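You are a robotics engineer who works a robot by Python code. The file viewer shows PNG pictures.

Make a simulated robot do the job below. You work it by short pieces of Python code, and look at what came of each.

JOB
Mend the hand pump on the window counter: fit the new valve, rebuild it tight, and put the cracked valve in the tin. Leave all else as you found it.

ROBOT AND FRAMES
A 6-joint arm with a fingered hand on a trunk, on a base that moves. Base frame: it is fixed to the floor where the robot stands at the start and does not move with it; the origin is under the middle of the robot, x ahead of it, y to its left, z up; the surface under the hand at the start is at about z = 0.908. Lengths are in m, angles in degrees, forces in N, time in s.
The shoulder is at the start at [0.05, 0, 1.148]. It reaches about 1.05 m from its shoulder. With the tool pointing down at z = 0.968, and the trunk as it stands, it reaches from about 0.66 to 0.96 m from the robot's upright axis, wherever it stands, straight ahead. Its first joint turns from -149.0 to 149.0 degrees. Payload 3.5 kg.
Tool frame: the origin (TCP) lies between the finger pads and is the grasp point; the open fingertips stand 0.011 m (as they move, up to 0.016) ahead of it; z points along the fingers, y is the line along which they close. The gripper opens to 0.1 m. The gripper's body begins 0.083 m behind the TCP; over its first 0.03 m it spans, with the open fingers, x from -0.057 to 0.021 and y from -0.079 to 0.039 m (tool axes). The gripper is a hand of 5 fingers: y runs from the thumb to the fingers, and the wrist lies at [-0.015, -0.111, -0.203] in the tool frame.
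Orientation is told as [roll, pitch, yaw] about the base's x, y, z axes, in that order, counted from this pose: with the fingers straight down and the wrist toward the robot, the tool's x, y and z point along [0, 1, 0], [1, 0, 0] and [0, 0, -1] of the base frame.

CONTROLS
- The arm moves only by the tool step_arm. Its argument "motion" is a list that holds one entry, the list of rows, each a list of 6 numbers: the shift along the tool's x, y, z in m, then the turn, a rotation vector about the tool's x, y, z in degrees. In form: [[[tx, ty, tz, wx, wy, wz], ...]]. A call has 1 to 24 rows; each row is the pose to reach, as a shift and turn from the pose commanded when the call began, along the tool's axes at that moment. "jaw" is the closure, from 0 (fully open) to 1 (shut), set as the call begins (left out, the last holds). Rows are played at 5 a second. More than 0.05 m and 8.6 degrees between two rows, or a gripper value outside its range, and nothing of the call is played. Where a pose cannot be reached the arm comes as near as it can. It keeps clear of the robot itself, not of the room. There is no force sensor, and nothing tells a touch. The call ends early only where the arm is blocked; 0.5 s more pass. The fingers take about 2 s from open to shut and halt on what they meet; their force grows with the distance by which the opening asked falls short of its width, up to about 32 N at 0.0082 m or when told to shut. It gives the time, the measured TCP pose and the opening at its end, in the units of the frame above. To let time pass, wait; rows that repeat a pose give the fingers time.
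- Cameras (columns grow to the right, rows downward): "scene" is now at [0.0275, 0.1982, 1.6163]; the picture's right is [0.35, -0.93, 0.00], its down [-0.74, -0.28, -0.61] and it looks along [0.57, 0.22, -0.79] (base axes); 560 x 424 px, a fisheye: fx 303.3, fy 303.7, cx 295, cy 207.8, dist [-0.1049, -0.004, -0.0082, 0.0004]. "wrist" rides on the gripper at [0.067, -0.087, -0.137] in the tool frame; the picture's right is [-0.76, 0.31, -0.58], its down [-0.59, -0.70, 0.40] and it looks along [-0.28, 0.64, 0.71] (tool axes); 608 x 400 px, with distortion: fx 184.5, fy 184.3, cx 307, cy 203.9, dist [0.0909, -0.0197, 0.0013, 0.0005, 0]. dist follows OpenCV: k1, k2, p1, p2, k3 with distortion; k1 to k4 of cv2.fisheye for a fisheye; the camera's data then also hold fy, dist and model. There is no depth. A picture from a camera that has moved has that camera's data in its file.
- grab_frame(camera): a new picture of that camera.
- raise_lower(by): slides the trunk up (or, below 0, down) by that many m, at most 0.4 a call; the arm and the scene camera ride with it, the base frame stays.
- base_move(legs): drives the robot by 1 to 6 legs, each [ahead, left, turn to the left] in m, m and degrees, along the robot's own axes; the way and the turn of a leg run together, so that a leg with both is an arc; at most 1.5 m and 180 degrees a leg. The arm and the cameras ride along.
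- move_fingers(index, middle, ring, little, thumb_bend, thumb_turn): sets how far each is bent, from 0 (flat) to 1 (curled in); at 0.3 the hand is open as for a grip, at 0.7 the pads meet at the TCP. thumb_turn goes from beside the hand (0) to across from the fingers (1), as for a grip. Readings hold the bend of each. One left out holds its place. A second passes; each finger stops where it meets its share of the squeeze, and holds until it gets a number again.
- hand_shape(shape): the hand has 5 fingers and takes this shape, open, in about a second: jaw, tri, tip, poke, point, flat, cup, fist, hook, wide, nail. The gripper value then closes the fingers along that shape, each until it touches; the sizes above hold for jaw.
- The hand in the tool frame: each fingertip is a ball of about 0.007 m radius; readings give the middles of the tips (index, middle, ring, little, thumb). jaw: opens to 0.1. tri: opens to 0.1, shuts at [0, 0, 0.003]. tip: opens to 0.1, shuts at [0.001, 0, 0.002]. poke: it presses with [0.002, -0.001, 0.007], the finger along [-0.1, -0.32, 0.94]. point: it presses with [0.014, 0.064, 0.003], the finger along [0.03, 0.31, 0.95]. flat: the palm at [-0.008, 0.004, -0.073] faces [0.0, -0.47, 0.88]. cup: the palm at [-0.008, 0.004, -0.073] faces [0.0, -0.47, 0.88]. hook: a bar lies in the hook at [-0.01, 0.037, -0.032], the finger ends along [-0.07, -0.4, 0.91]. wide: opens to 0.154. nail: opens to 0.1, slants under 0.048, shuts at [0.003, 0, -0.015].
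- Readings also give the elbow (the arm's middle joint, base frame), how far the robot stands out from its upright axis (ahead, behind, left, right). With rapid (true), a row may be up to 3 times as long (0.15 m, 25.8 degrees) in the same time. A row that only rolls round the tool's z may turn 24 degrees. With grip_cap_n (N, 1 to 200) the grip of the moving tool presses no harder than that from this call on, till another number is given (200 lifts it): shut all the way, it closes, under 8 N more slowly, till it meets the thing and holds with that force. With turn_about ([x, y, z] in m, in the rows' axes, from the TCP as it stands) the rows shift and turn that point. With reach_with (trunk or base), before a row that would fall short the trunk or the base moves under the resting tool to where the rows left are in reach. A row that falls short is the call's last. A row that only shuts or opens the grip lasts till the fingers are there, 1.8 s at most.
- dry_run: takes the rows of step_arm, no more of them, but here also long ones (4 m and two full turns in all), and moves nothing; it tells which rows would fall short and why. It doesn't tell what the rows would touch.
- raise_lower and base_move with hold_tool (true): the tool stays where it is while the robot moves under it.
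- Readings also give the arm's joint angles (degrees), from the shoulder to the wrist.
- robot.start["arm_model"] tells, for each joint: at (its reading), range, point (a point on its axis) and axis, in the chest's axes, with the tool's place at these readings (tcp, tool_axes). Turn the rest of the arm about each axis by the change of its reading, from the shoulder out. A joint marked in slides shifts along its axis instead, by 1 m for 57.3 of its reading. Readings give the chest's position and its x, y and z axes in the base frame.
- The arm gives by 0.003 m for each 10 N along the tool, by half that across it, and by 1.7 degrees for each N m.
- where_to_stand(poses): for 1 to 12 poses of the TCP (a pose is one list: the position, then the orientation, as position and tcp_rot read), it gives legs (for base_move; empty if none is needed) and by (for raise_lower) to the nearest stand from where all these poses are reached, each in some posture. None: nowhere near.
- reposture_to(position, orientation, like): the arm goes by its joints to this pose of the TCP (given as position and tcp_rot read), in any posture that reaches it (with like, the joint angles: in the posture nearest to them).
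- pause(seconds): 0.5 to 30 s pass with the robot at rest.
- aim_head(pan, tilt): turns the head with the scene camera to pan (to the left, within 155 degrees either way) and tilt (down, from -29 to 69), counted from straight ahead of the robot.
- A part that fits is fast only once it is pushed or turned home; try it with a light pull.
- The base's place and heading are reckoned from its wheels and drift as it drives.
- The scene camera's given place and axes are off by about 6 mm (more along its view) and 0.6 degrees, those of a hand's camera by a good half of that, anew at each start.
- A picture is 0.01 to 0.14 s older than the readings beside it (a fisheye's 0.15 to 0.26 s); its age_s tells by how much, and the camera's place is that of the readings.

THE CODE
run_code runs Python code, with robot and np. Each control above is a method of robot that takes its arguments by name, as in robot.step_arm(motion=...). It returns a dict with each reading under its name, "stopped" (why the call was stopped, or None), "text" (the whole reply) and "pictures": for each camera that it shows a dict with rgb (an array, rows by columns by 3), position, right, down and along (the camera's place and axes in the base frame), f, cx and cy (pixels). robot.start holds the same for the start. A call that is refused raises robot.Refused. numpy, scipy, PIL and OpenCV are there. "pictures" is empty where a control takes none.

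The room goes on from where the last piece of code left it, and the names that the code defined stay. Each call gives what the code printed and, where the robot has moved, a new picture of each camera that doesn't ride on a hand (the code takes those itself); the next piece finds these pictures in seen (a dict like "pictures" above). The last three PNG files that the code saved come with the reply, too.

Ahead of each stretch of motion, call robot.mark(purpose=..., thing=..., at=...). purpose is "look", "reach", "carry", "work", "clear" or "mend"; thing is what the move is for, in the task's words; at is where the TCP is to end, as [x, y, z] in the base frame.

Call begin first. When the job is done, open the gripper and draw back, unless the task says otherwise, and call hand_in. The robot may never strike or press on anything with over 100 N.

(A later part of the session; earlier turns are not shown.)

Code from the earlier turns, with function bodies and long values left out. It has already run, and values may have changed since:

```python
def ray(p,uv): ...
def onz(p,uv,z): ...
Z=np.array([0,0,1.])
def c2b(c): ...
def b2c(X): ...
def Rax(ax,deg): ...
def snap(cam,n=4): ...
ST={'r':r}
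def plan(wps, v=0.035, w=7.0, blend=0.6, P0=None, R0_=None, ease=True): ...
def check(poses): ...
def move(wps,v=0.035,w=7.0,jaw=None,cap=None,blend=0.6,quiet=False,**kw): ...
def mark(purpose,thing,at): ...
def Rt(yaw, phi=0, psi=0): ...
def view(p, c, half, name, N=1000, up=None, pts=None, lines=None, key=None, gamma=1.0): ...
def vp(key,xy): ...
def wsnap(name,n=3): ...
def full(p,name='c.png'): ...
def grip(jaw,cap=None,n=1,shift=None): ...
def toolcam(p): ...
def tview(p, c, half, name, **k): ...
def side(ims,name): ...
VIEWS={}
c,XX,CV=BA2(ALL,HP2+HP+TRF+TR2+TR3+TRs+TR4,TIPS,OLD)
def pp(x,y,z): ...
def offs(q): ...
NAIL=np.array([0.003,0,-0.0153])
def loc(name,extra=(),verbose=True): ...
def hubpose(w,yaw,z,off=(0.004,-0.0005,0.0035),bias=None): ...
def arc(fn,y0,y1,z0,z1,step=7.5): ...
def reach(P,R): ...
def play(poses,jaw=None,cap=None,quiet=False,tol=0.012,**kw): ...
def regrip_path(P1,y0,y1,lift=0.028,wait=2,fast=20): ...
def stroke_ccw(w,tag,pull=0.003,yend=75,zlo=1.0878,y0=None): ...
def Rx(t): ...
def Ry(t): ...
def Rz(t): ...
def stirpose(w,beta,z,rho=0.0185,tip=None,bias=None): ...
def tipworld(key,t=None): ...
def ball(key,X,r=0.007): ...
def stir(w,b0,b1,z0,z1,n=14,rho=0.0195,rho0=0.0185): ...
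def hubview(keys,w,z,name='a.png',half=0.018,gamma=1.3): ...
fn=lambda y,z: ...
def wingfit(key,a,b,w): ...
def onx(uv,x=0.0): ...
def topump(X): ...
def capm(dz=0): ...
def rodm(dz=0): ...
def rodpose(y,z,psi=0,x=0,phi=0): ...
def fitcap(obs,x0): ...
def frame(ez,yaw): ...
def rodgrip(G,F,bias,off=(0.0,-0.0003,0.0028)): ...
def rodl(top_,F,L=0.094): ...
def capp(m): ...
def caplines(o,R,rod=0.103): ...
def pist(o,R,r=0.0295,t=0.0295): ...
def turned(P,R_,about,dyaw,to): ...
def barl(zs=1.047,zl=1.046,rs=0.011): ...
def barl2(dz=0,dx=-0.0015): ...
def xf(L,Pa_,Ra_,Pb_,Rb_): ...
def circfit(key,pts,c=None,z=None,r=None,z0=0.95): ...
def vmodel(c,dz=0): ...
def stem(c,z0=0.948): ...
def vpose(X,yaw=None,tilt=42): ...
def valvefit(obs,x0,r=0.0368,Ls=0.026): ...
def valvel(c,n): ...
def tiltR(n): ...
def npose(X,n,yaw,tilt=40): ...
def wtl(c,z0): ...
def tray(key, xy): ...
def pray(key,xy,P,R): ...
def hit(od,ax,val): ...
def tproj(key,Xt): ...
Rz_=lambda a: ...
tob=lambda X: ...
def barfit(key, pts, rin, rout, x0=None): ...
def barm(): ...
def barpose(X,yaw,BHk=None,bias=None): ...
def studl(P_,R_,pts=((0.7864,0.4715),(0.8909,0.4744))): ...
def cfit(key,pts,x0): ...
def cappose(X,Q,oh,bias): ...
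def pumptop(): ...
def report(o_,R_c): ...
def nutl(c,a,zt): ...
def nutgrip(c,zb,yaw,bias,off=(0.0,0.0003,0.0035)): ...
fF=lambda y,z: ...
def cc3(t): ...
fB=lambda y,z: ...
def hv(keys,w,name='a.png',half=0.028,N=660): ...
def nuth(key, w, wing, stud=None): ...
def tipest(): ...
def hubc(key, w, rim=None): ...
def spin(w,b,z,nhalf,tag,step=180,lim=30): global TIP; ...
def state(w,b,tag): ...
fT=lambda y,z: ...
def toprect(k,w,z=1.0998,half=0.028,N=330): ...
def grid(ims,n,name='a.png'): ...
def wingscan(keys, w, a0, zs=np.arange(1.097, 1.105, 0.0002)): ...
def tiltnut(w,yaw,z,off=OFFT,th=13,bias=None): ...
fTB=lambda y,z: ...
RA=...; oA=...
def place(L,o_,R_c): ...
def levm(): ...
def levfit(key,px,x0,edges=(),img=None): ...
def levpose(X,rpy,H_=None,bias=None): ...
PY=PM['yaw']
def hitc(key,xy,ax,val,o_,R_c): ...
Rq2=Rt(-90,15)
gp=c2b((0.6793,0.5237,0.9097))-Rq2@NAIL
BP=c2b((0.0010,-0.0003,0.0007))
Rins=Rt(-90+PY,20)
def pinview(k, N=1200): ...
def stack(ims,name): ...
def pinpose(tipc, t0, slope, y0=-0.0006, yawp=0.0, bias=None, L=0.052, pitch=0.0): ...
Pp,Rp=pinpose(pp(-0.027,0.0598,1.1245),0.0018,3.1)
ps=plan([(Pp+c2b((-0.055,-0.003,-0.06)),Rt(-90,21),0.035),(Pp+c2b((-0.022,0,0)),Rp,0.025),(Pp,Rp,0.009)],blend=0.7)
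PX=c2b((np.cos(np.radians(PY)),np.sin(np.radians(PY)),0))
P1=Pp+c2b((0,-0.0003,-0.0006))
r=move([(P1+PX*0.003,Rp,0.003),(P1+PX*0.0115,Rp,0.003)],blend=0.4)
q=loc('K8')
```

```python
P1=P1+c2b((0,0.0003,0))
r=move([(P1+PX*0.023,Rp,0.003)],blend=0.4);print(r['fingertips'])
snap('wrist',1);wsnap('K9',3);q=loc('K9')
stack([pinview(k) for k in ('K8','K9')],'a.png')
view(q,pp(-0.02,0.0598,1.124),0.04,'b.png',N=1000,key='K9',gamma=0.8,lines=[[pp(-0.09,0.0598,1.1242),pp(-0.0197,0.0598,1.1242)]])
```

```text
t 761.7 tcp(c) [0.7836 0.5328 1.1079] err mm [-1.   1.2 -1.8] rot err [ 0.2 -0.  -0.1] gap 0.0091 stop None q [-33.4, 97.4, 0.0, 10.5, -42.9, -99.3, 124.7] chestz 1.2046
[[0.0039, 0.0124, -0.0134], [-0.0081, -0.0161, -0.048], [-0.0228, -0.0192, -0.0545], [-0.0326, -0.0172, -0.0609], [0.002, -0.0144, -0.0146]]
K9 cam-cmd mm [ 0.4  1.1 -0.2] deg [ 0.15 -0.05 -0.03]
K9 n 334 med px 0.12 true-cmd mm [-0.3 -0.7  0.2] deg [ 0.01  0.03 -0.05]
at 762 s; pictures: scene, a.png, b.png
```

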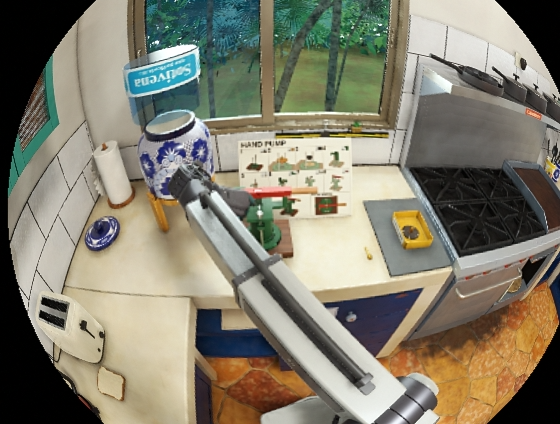

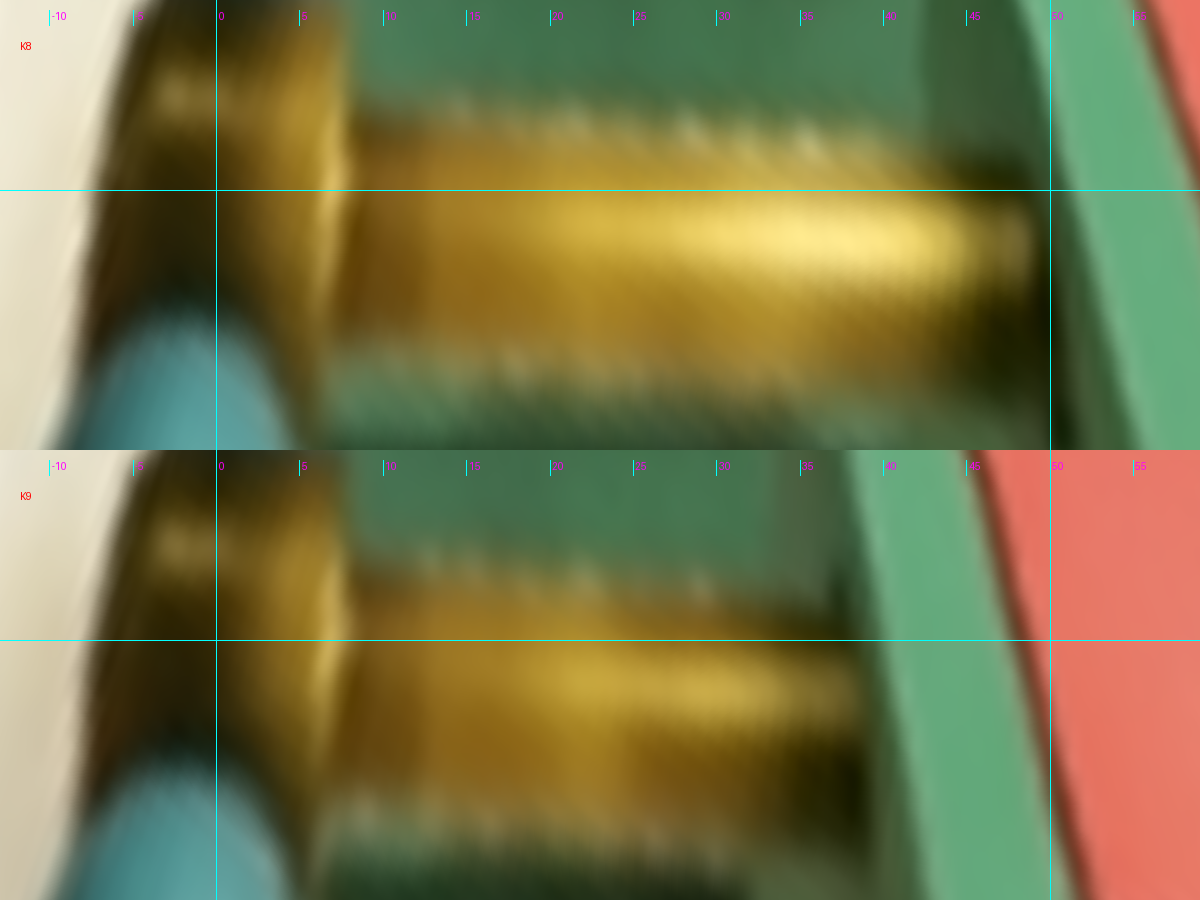

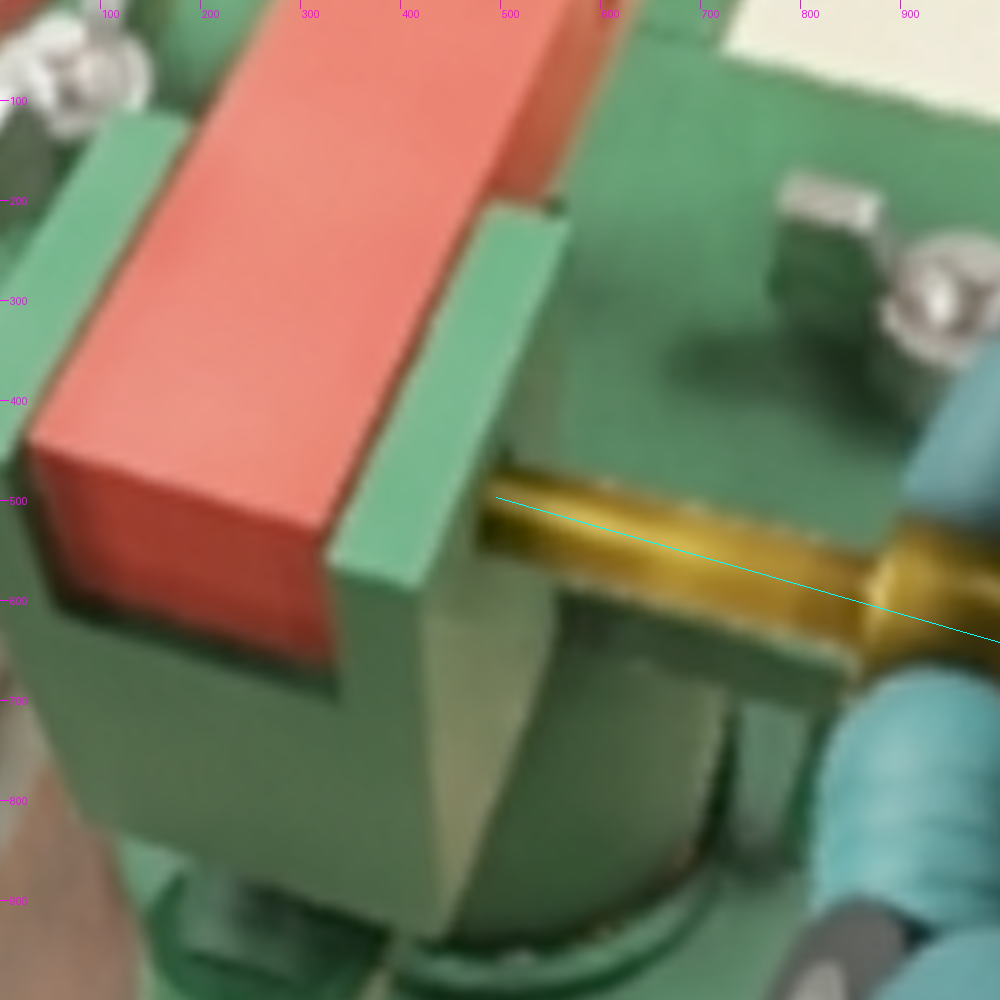

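```python
P1=P1+c2b((0,0,0.0005))
r=move([(P1+PX*0.046,Rp,0.004)],blend=0.4);print(r['fingertips'])
snap('wrist',1);wsnap('K10',3);q=loc('K10')
stack([pinview(k) for k in ('K9','K10')],'a.png')
view(q,pp(-0.01,0.0598,1.124),0.045,'b.png',N=1000,key='K10',gamma=0.8,lines=[[pp(-0.09,0.0598,1.1242),pp(-0.0197,0.0598,1.1242)]]+caplines(oA,RA,0.054))
```

```text
t 763.4 tcp(c) [0.8078 0.5326 1.1096] err mm [ 0.2  1.4 -0.6] rot err [ 0.2 -0.  -0.1] gap 0.0092 stop None q [-32.4, 97.3, 0.0, 11.7, -42.8, -98.6, 124.1] chestz 1.2046
[[0.0041, 0.0115, -0.0147], [-0.0077, -0.0165, -0.0472], [-0.0228, -0.0192, -0.0545], [-0.0326, -0.0172, -0.0609], [0.002, -0.0144, -0.0146]]
K10 cam-cmd mm [0.1 0.1 0.3] deg [ 0.14 -0.03  0.03]
K10 n 369 med px 0.13 true-cmd mm [ 0.2 -0.2  1.2] deg [ 0.04  0.04 -0.05]
at 763 s; pictures: scene, a.png, b.png
```

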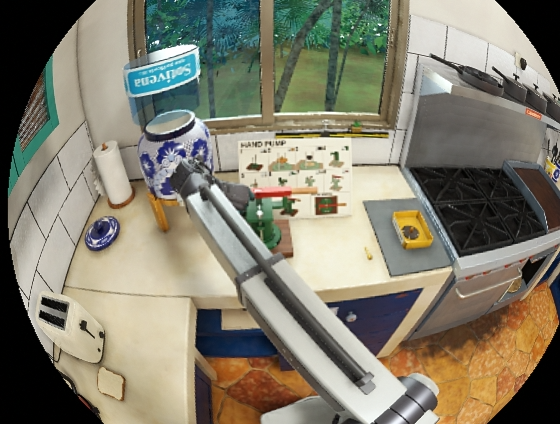

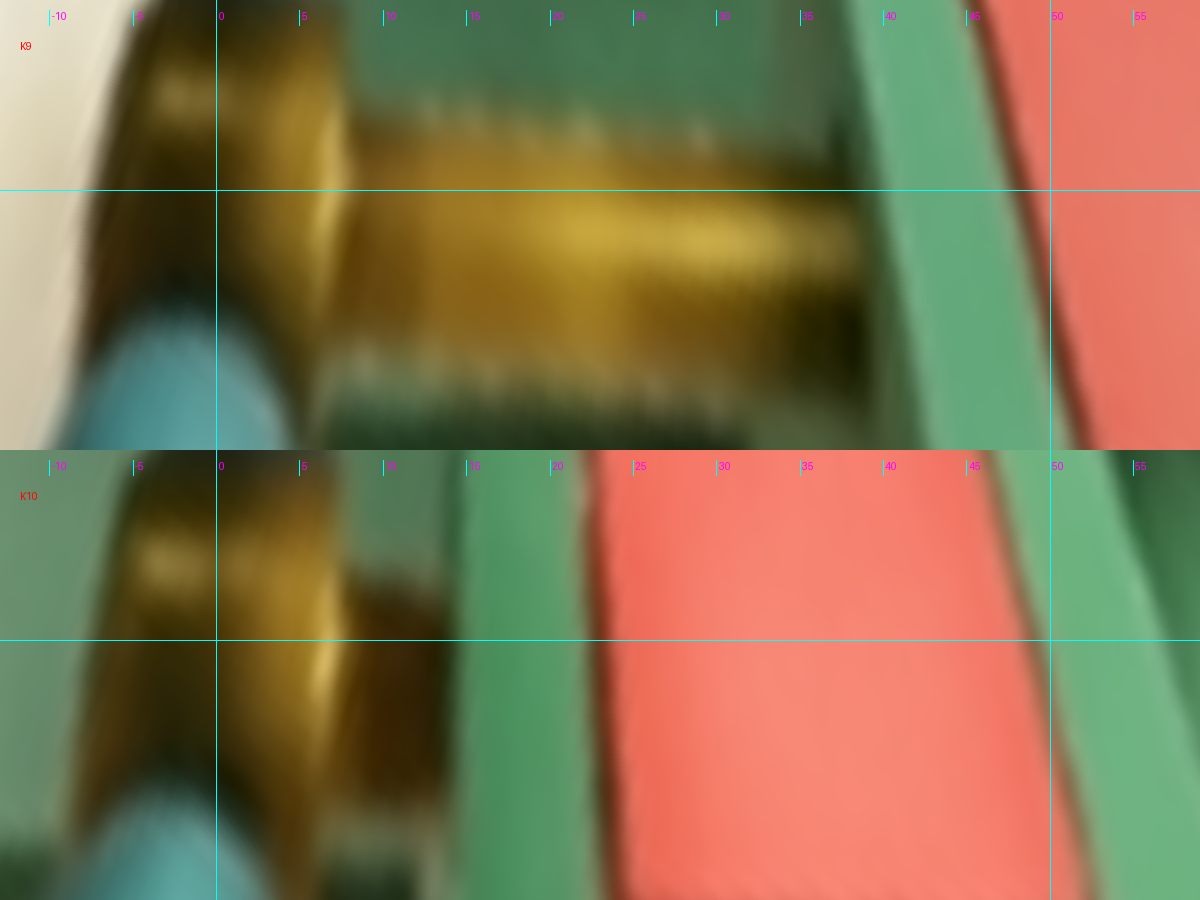

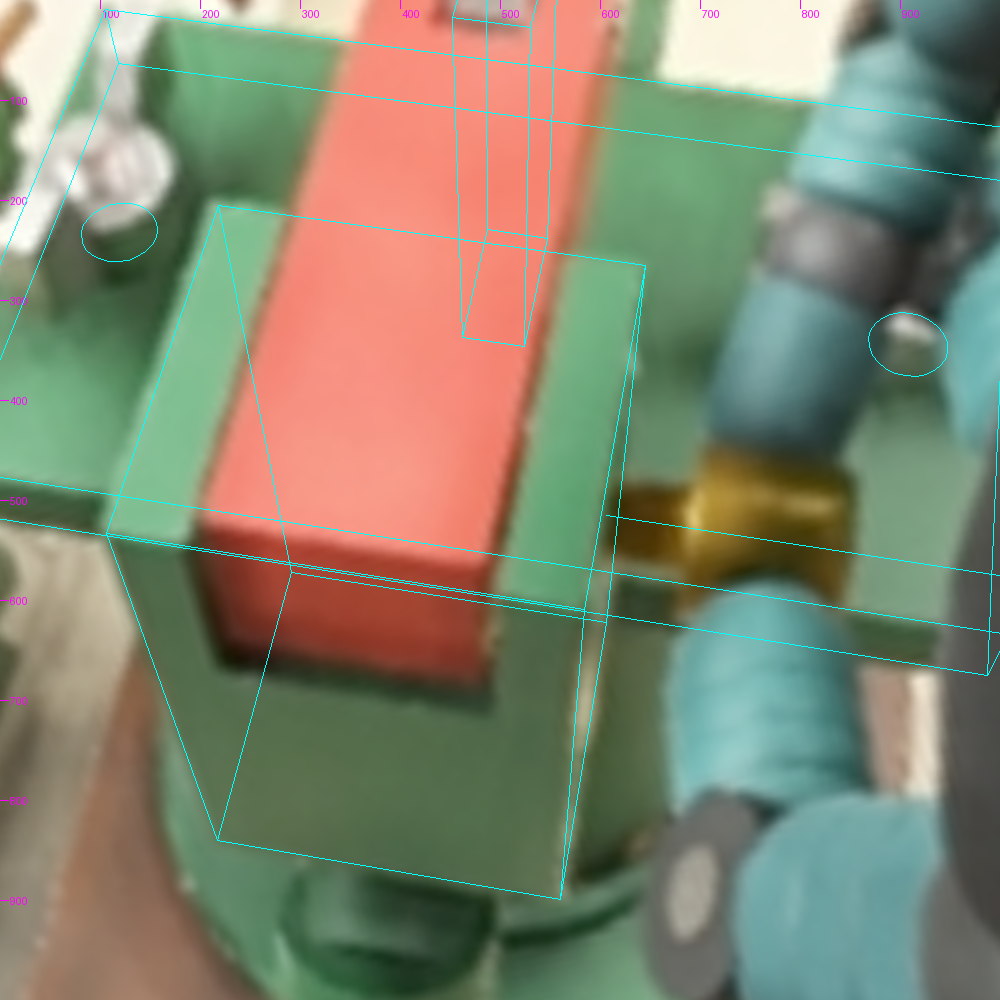

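```python
r=move([(P1+PX*0.0555,Rp,0.003)],blend=0.4,cap=8);print(r['fingertips'])
snap('wrist',1);wsnap('K11',4);q=loc('K11')
stack([pinview(k) for k in ('G7','K11')],'a.png')
side([view(CV['G7'],np.array([0.8307,0.4757+0.0598,1.124]),0.042,None,N=750,gamma=0.7),view(q,pp(0.0,0.0598,1.124),0.042,None,N=750,key='K11',gamma=0.7,lines=caplines(oA,RA,0.054))],'b.png')
```

```text
t 764.7 tcp(c) [0.8132 0.5326 1.1119] err mm [-3.9  1.5  1.7] rot err [ 0.1 -0.2 -0.1] gap 0.0042 stop None q [-32.1, 97.3, 0.0, 12.0, -43.0, -98.3, 123.9] chestz 1.2058
[[0.005, 0.0077, -0.0159], [-0.0085, -0.0151, -0.0493], [-0.0233, -0.0192, -0.0563], [-0.0323, -0.0174, -0.0622], [0.0024, -0.0119, -0.0159]]
K11 cam-cmd mm [-2.3  1.9  3.5] deg [ 0.02 -0.21 -0.  ]
K11 n 380 med px 0.12 true-cmd mm [-2.7  0.2  3.6] deg [-0.03 -0.19 -0.03]
at 765 s; pictures: scene, a.png, b.png
```

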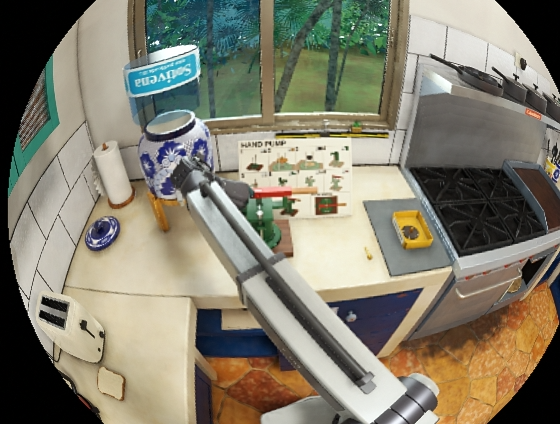

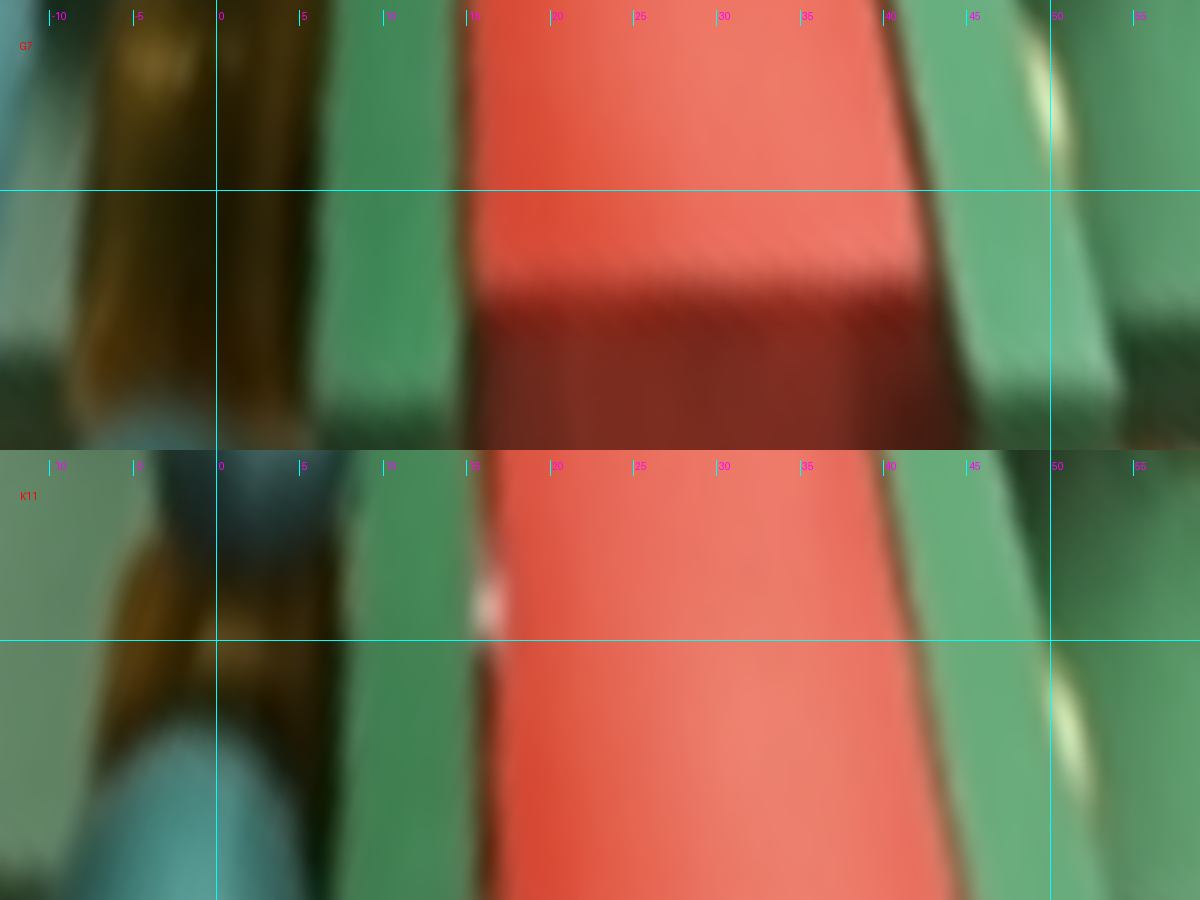

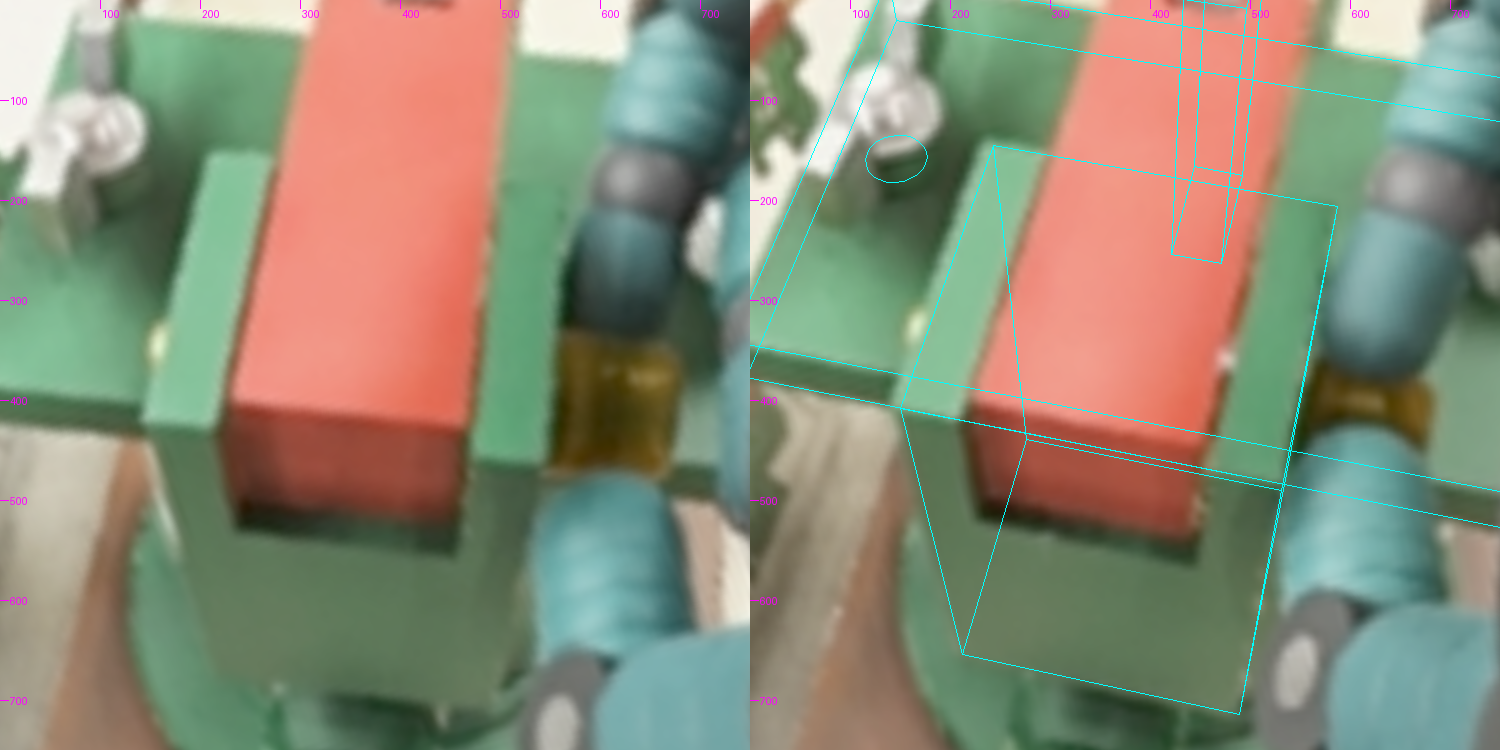

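```python
mark('clear','pivot pin',P1+PX*0.03+Z*0.04)
r=play([(P1+PX*0.0525,Rp),(P1+PX*0.0510+Z*0.0005,Rp),(P1+PX*0.050+Z*0.001,Rp),(P1+PX*0.0495+Z*0.001,Rp)],jaw=0.72);print(r['fingertips'])
snap('wrist',1);wsnap('K12',4);q=loc('K12')
side([view(CV['G6'],np.array([0.8307,0.4757+0.0598,1.124]),0.042,None,N=750,gamma=0.7),view(q,pp(0.0,0.0598,1.124),0.042,None,N=750,key='K12',gamma=0.7,lines=caplines(oA,RA,0.054))],'b.png')
stack([pinview(k) for k in ('G6','K12')],'a.png')
```

```text
t 765.7 tcp(c) [0.812  0.5331 1.1121] err mm [0.8 1.9 0.9] rot err [ 0.2 -0.  -0.1] gap 0.0274 stop None q [-32.3, 97.3, 0.0, 11.9, -42.9, -98.5, 123.9] chestz 1.2057
[[0.0014, 0.0228, -0.0132], [-0.0091, -0.012, -0.0322], [-0.0238, -0.017, -0.0409], [-0.033, -0.0152, -0.0495], [0.0034, -0.0222, -0.0146]]
K12 cam-cmd mm [ 1.9 -0.2  1.2] deg [ 0.08 -0.01 -0.03]
K12 n 372 med px 0.12 true-cmd mm [0.9 0.3 1.4] deg [ 0.04  0.04 -0.04]
at 766 s; pictures: scene, b.png, a.png
```

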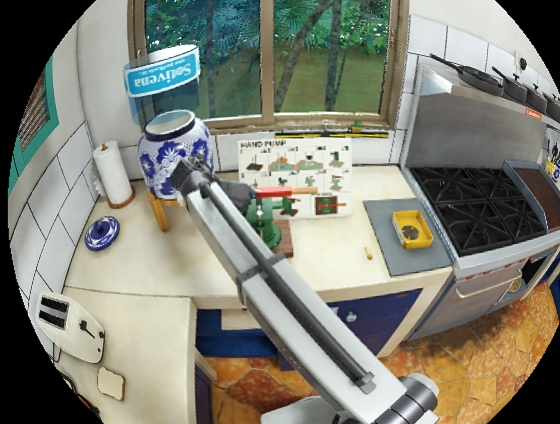

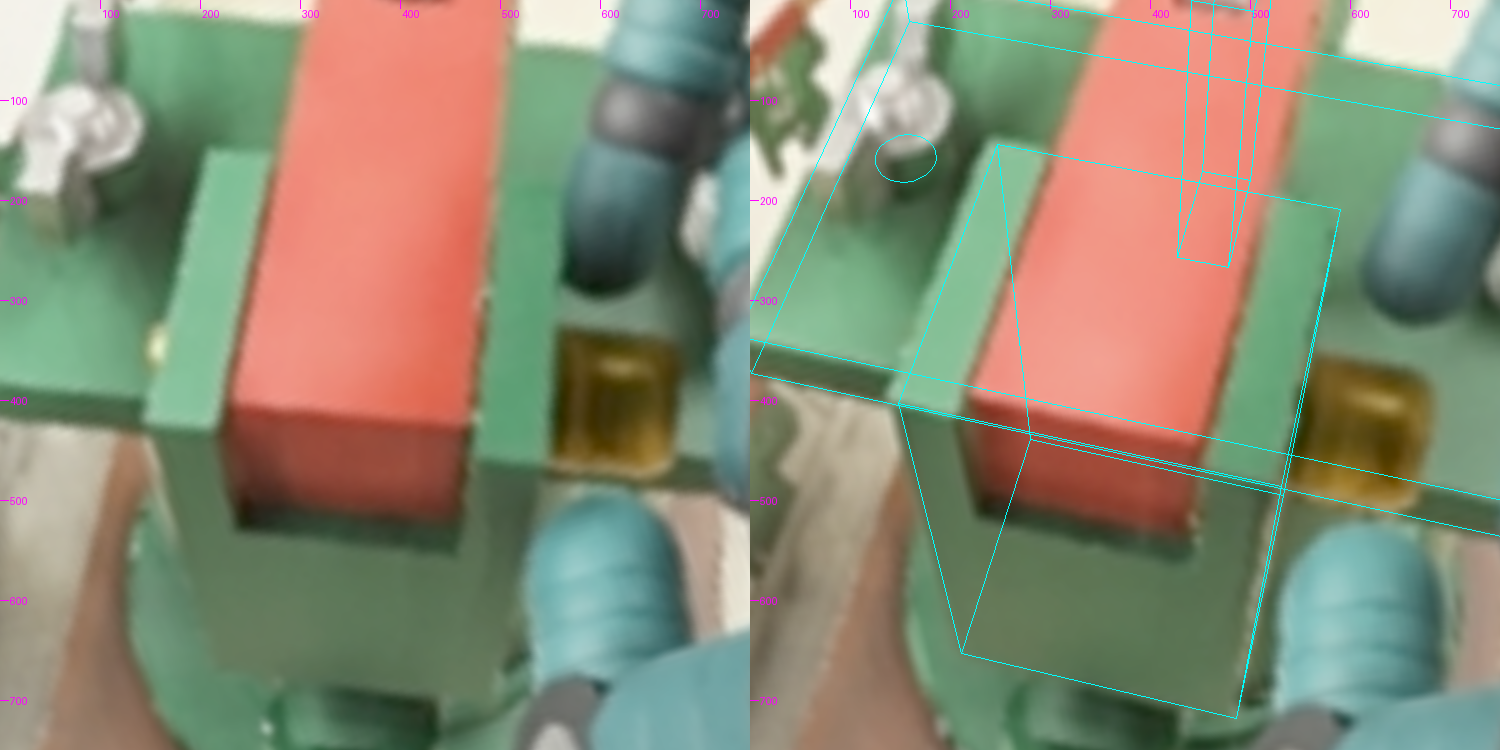

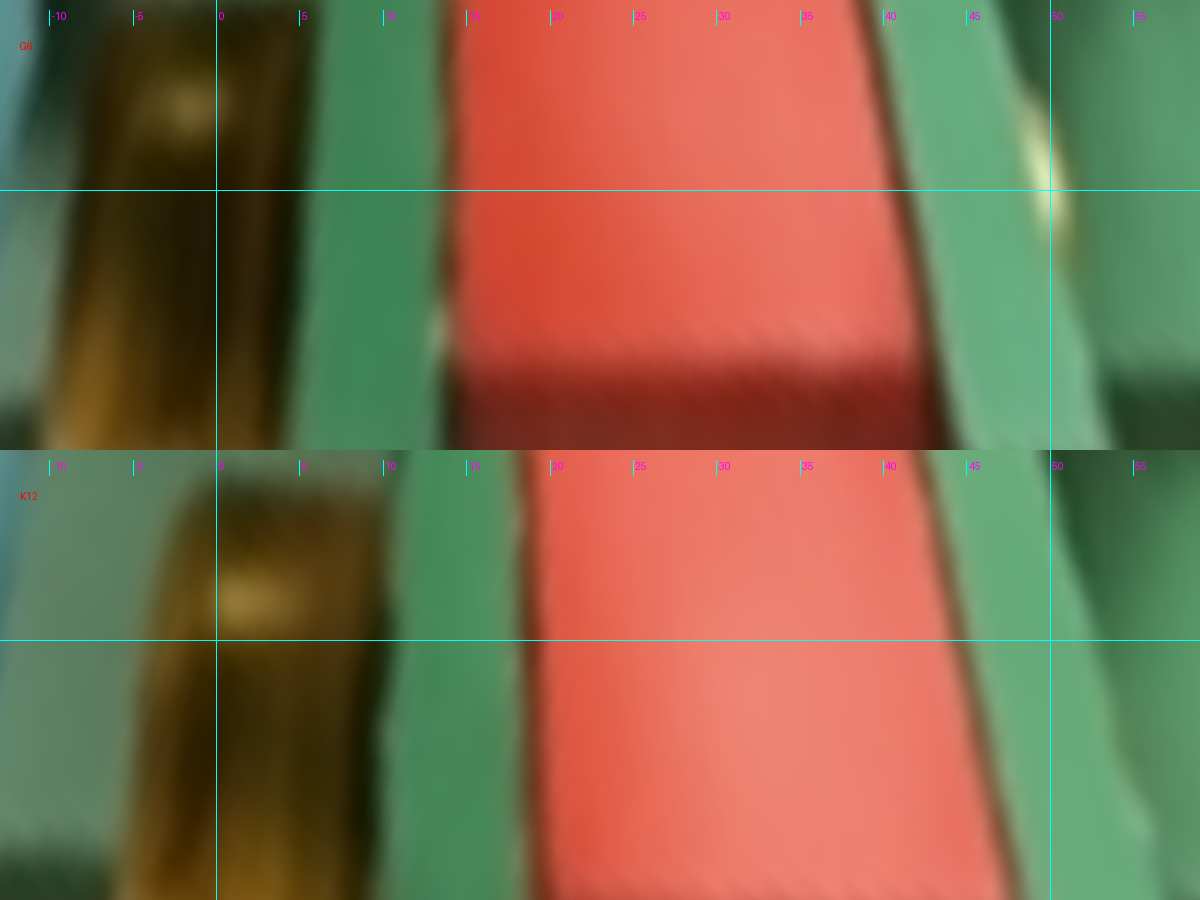

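```python
print('scene',b2c(onz(*vp('sp2',(343,392)),0.91)),b2c(onz(*vp('sp2',(222,245)),0.907)))
pre=c2b((0.722,0.113,0.942))-Rq2@NAIL
mark('reach','rod pin',c2b((0.722,0.113,0.910))-Rq2@NAIL)
P0=ST['P'].copy()
ps=plan([(P0+c2b((-0.03,0,0.012)),Rp,0.018),(c2b((0.745,0.46,1.135)),Rt(-90,20),0.04),(c2b((0.722,0.20,1.03)),Rt(-90,16),0.044),(pre+Z*0.025,Rq2,0.035),(pre,Rq2,0.018)],blend=0.8);print(check(ps))
r=play(ps);print(r['fingertips'])
snap('wrist',1);wsnap('K13',4);q=loc('K13')
view(q,(0.742,0.113,0.91),0.05,'a.png',N=1000,key='K13');full(q,'b.png')
```

```text
scene [0.7196 0.1171 0.91  ] [0.768  0.1185 0.907 ]
rows 17; pan -33..7 lift 81..100 slide 1.9..11.5 r4 -43..-38 pitch -101..-66 r6 98..124
t 769.5 tcp(c) [0.7224 0.1137 0.9268] err mm [-0.6  0.7  0.4] rot err [ 0.2 -0.2 -0.3] gap 0.0275 stop None q [6.3, 80.5, 0.0, 2.7, -38.5, -66.2, 99.8] chestz 1.2053
[[0.0014, 0.0228, -0.0132], [-0.0091, -0.012, -0.0322], [-0.0238, -0.017, -0.0409], [-0.0334, -0.015, -0.048], [0.0034, -0.0222, -0.0146]]
K13 cam-cmd mm [-0.7 -1.2  0.8] deg [ 0.12 -0.25 -0.15]
K13 no card
at 769 s; pictures: scene, a.png, b.png
```

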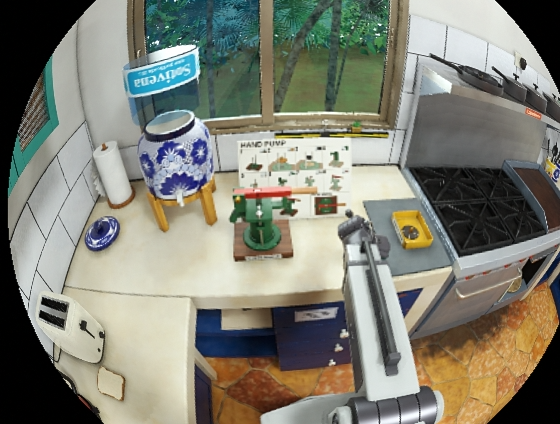

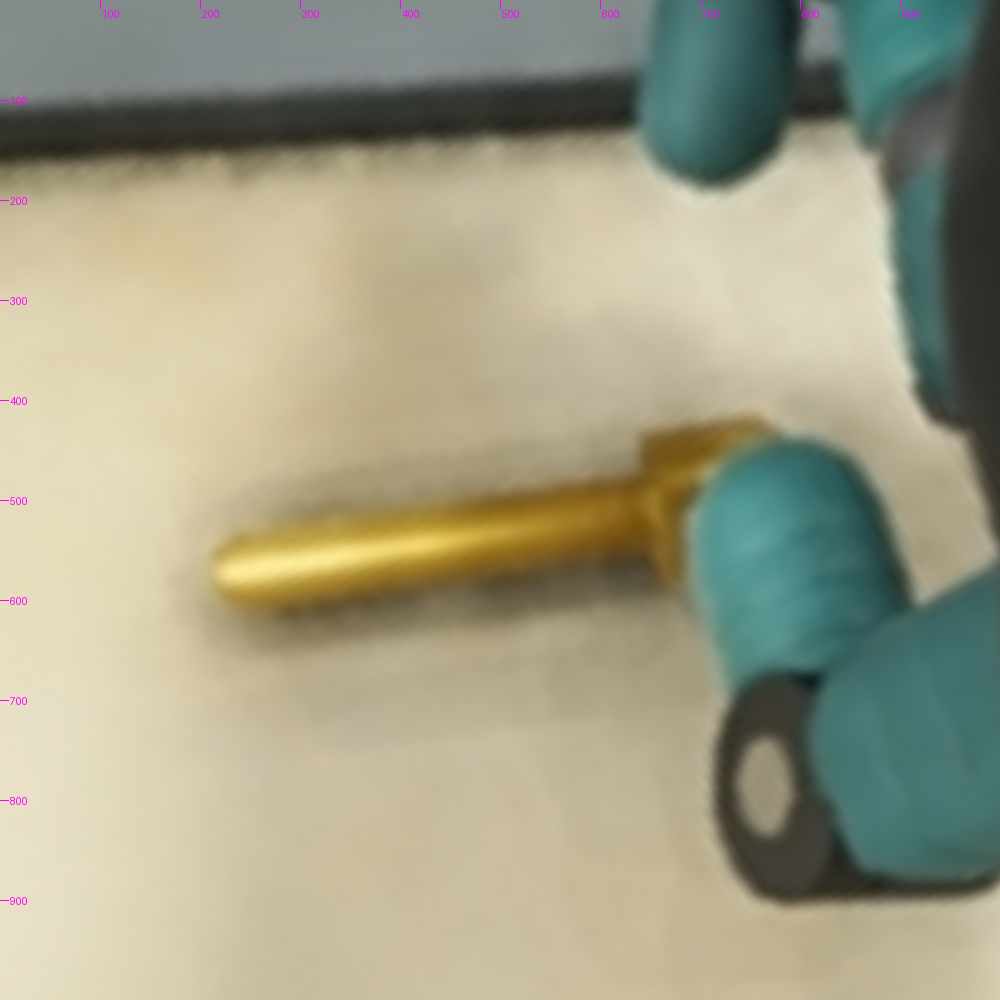

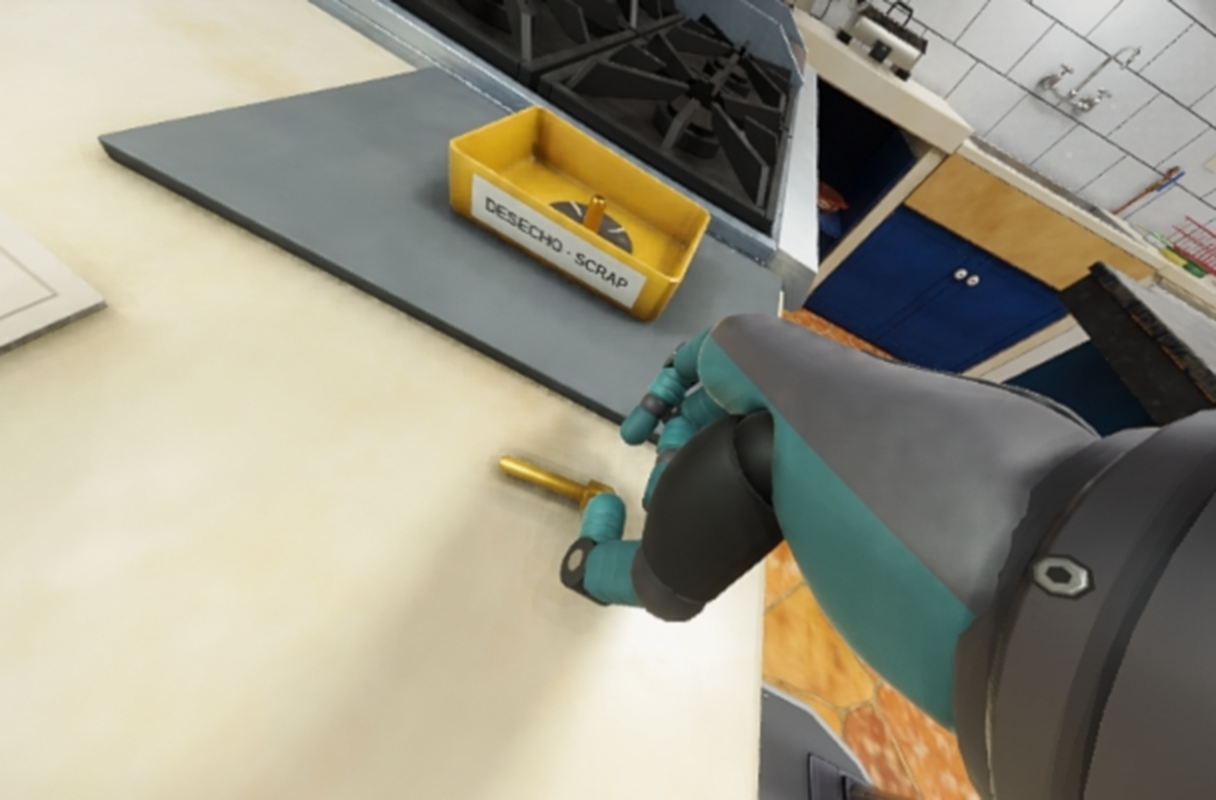

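```python
def relpin(k,vk,xy,z):
    # point on plane z, with the camera placed from the commanded pose
    p,uv=vp(vk,xy);t=toolcam(VIEWS[k]);P_,R_=VIEWS[k]['cmd'];o=P_+R_@t['position'];d=R_@ray(t,uv);return b2c(o+d*(z-o[2])/d[2])
a=[relpin('K2','K2',(615,475),0.9095),relpin('K2','K2',(192,520),0.906)]
b_=[relpin('K13','K13',(645,512),0.9095),relpin('K13','K13',(212,573),0.906)]
print(a,b_)
for n,t_ in (a,b_): print(np.degrees(np.arctan2(*(t_-n)[1::-1])),np.linalg.norm(t_-n))
```

```text
[array([0.6879, 0.5251, 0.9095]), array([0.7307, 0.5249, 0.906 ])] [array([0.7283, 0.1168, 0.9095]), array([0.7718, 0.1186, 0.906 ])]
-0.3301448812732433 0.04293840131995409
2.3838891434629503 0.04361603057642107
at 769 s; pictures: none, as the robot has not moved
```

```python
Rq3=Rax(Z,2.5)@Rq2
gp2=c2b((0.7199,0.1154,0.9091))-Rq3@NAIL
move([(gp2+Z*0.012,Rq3),(gp2,Rq3,0.005)],v=0.014,blend=0.5)
wsnap('K14',2)
grip(1.0,5)
wsnap('K15',3)
side([tview(VIEWS[k],(0.02,-0.005,-0.015),0.045,None,N=620,gamma=0.8,pts=[(0.003,0,-0.0153)]) for k in ('K14','K15','K4')],'a.png')
stack([pinview(k) for k in ('K4','K14','K15')],'b.png')
```

```text
t 770.7 tcp(c) [0.7179 0.1161 0.8947] err mm [-3.1  0.7  1.2] rot err [ 0.1 -0.3 -0.2] gap 0.028 stop None q [6.3, 76.9, 0.0, 2.7, -39.4, -61.8, 100.2] chestz 1.2054
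K14 cam-cmd mm [-1.   0.2  1.6] deg [-0.07 -0.36 -0.11]
t 772.0 tcp(c) [0.7198 0.1157 0.8943] err mm [-1.1  0.3  0.8] rot err [ 0.2 -0.3 -0.2] gap 0.0117 stop None q [6.3, 76.8, 0.0, 2.7, -39.3, -61.7, 100.3] chestz 1.2053
tips [[0.0039, 0.0119, -0.0151], [-0.0085, -0.0128, -0.0351], [-0.0241, -0.0162, -0.0445], [-0.0319, -0.0162, -0.0518], [0.003, -0.015, -0.0161]] bend [0.75, 0.93, 0.95, 0.97, 0.47, 1.0]
K15 cam-cmd mm [-0.   0.1  1.3] deg [-0.01 -0.33 -0.03]
at 772 s; pictures: scene, a.png, b.png
```

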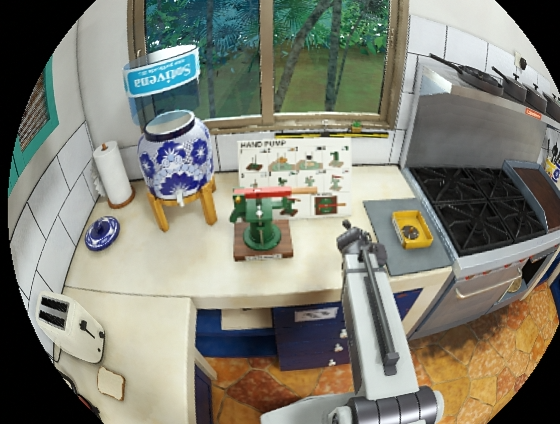

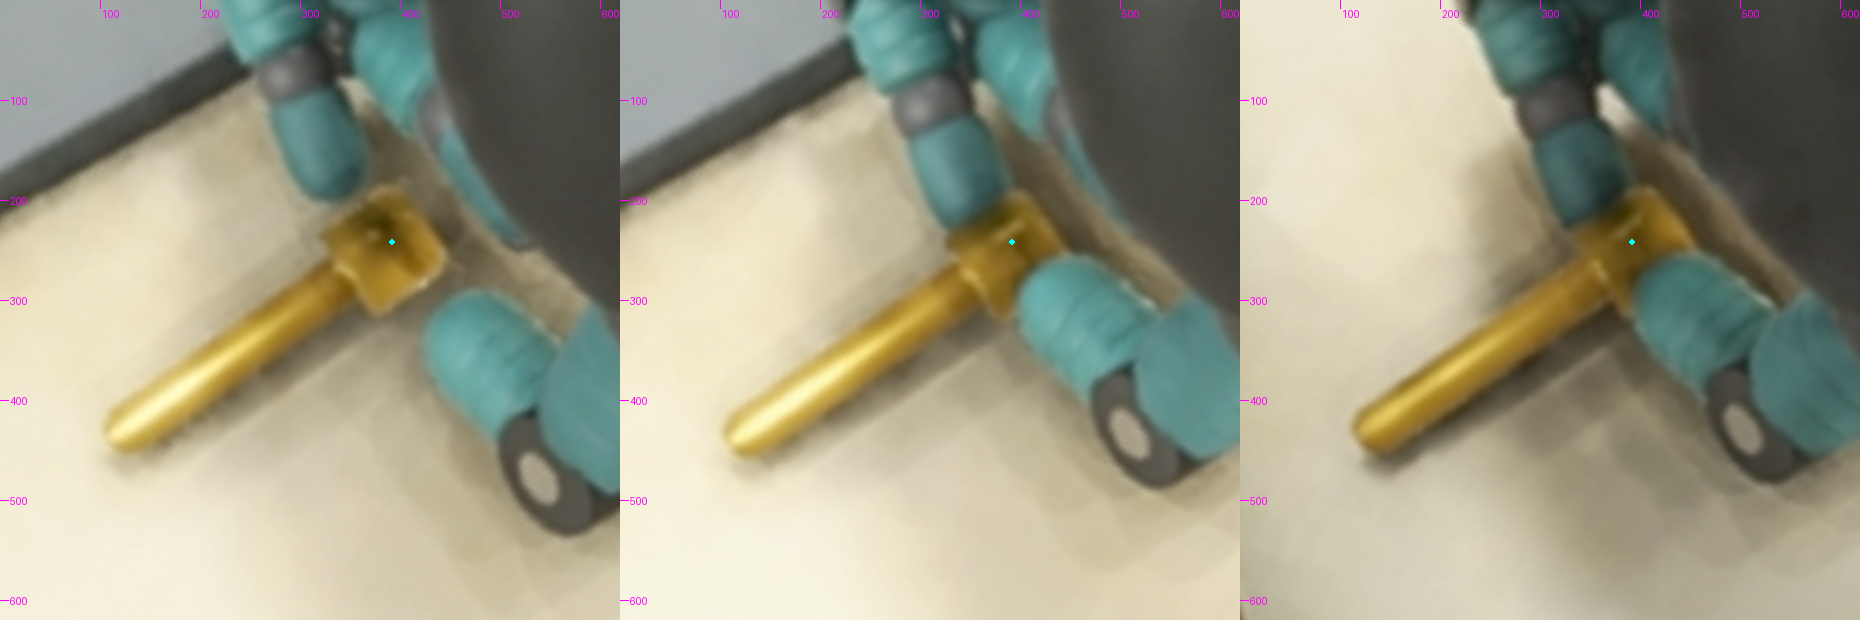

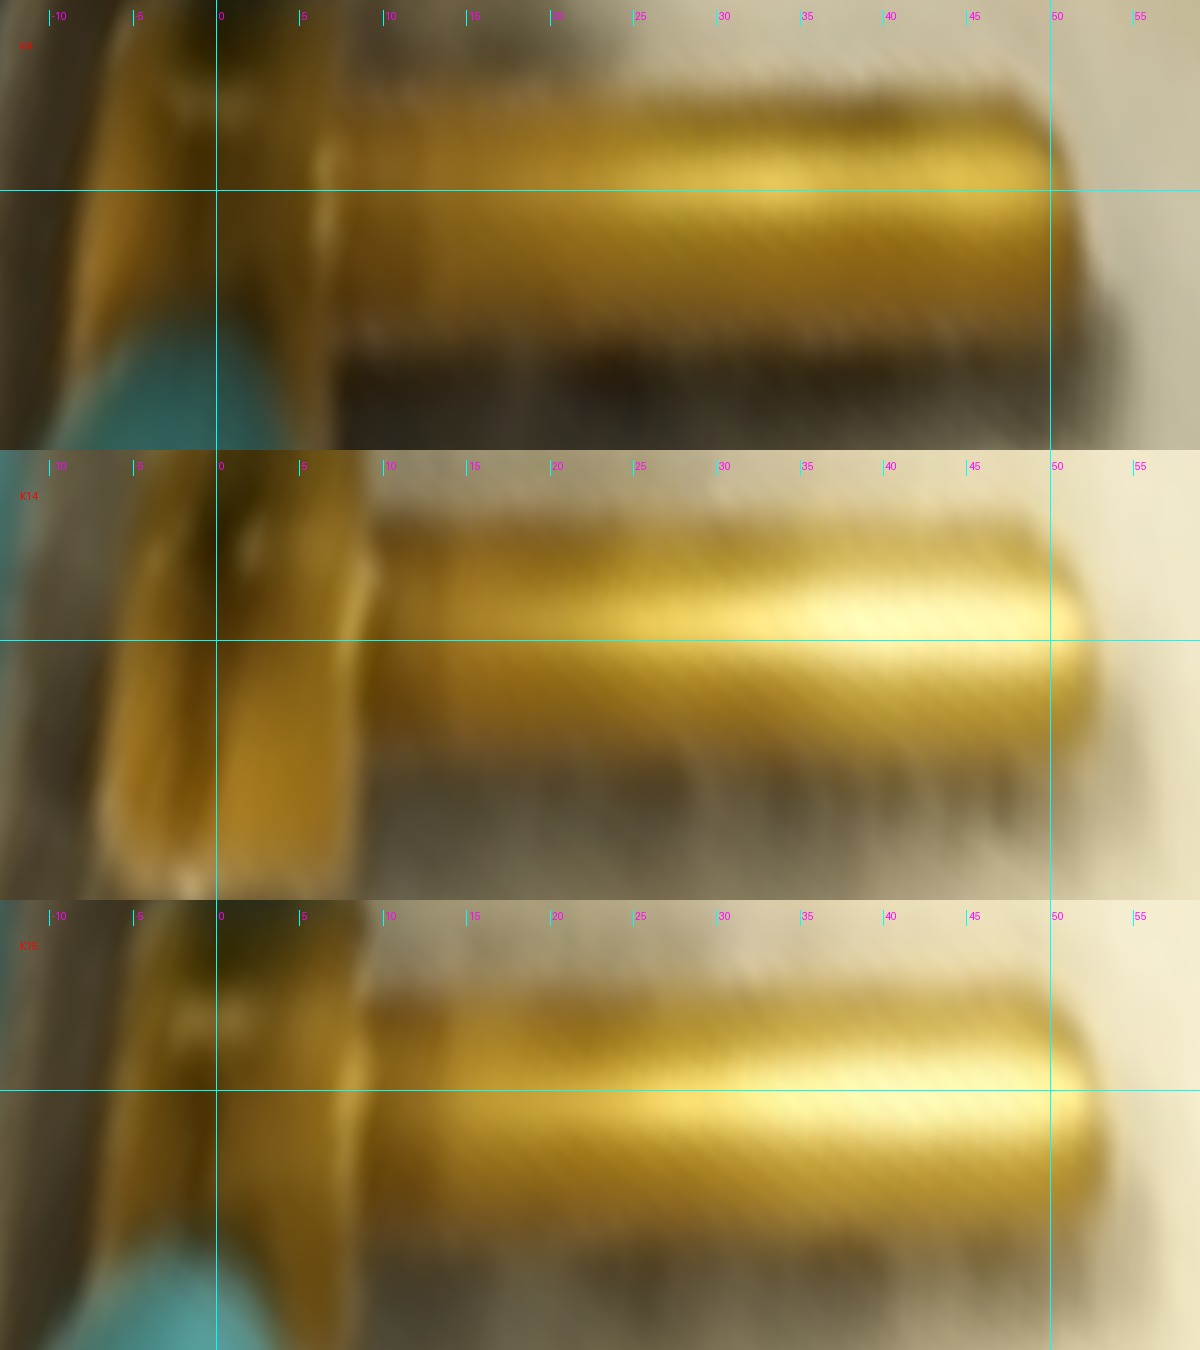

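```python
mark('carry','rod pin',c2b(pp(-0.04,0.0005,1.1245))-Rins@NAIL)
move([(gp2+Z*0.035,Rq3,0.008)],blend=0.4);print(ST['r']['fingertips'])
wsnap('K16',3)
stack([pinview(k) for k in ('K15','K16')],'a.png')
```

```text
t 773.9 tcp(c) [0.7214 0.1154 0.9285] err mm [ 0.5 -0.  -0. ] rot err [ 0.2 -0.3 -0.2] gap 0.0102 stop None q [6.4, 80.5, 0.0, 2.4, -38.1, -64.5, 97.5] chestz 1.2053
[[0.004, 0.0133, -0.0137], [-0.0085, -0.0149, -0.0463], [-0.0227, -0.0192, -0.0533], [-0.0315, -0.017, -0.0604], [0.0031, -0.0142, -0.0153]]
K16 cam-cmd mm [-0.6 -0.8 -0.9] deg [ 0.03 -0.41 -0.03]
at 774 s; pictures: scene, a.png
```

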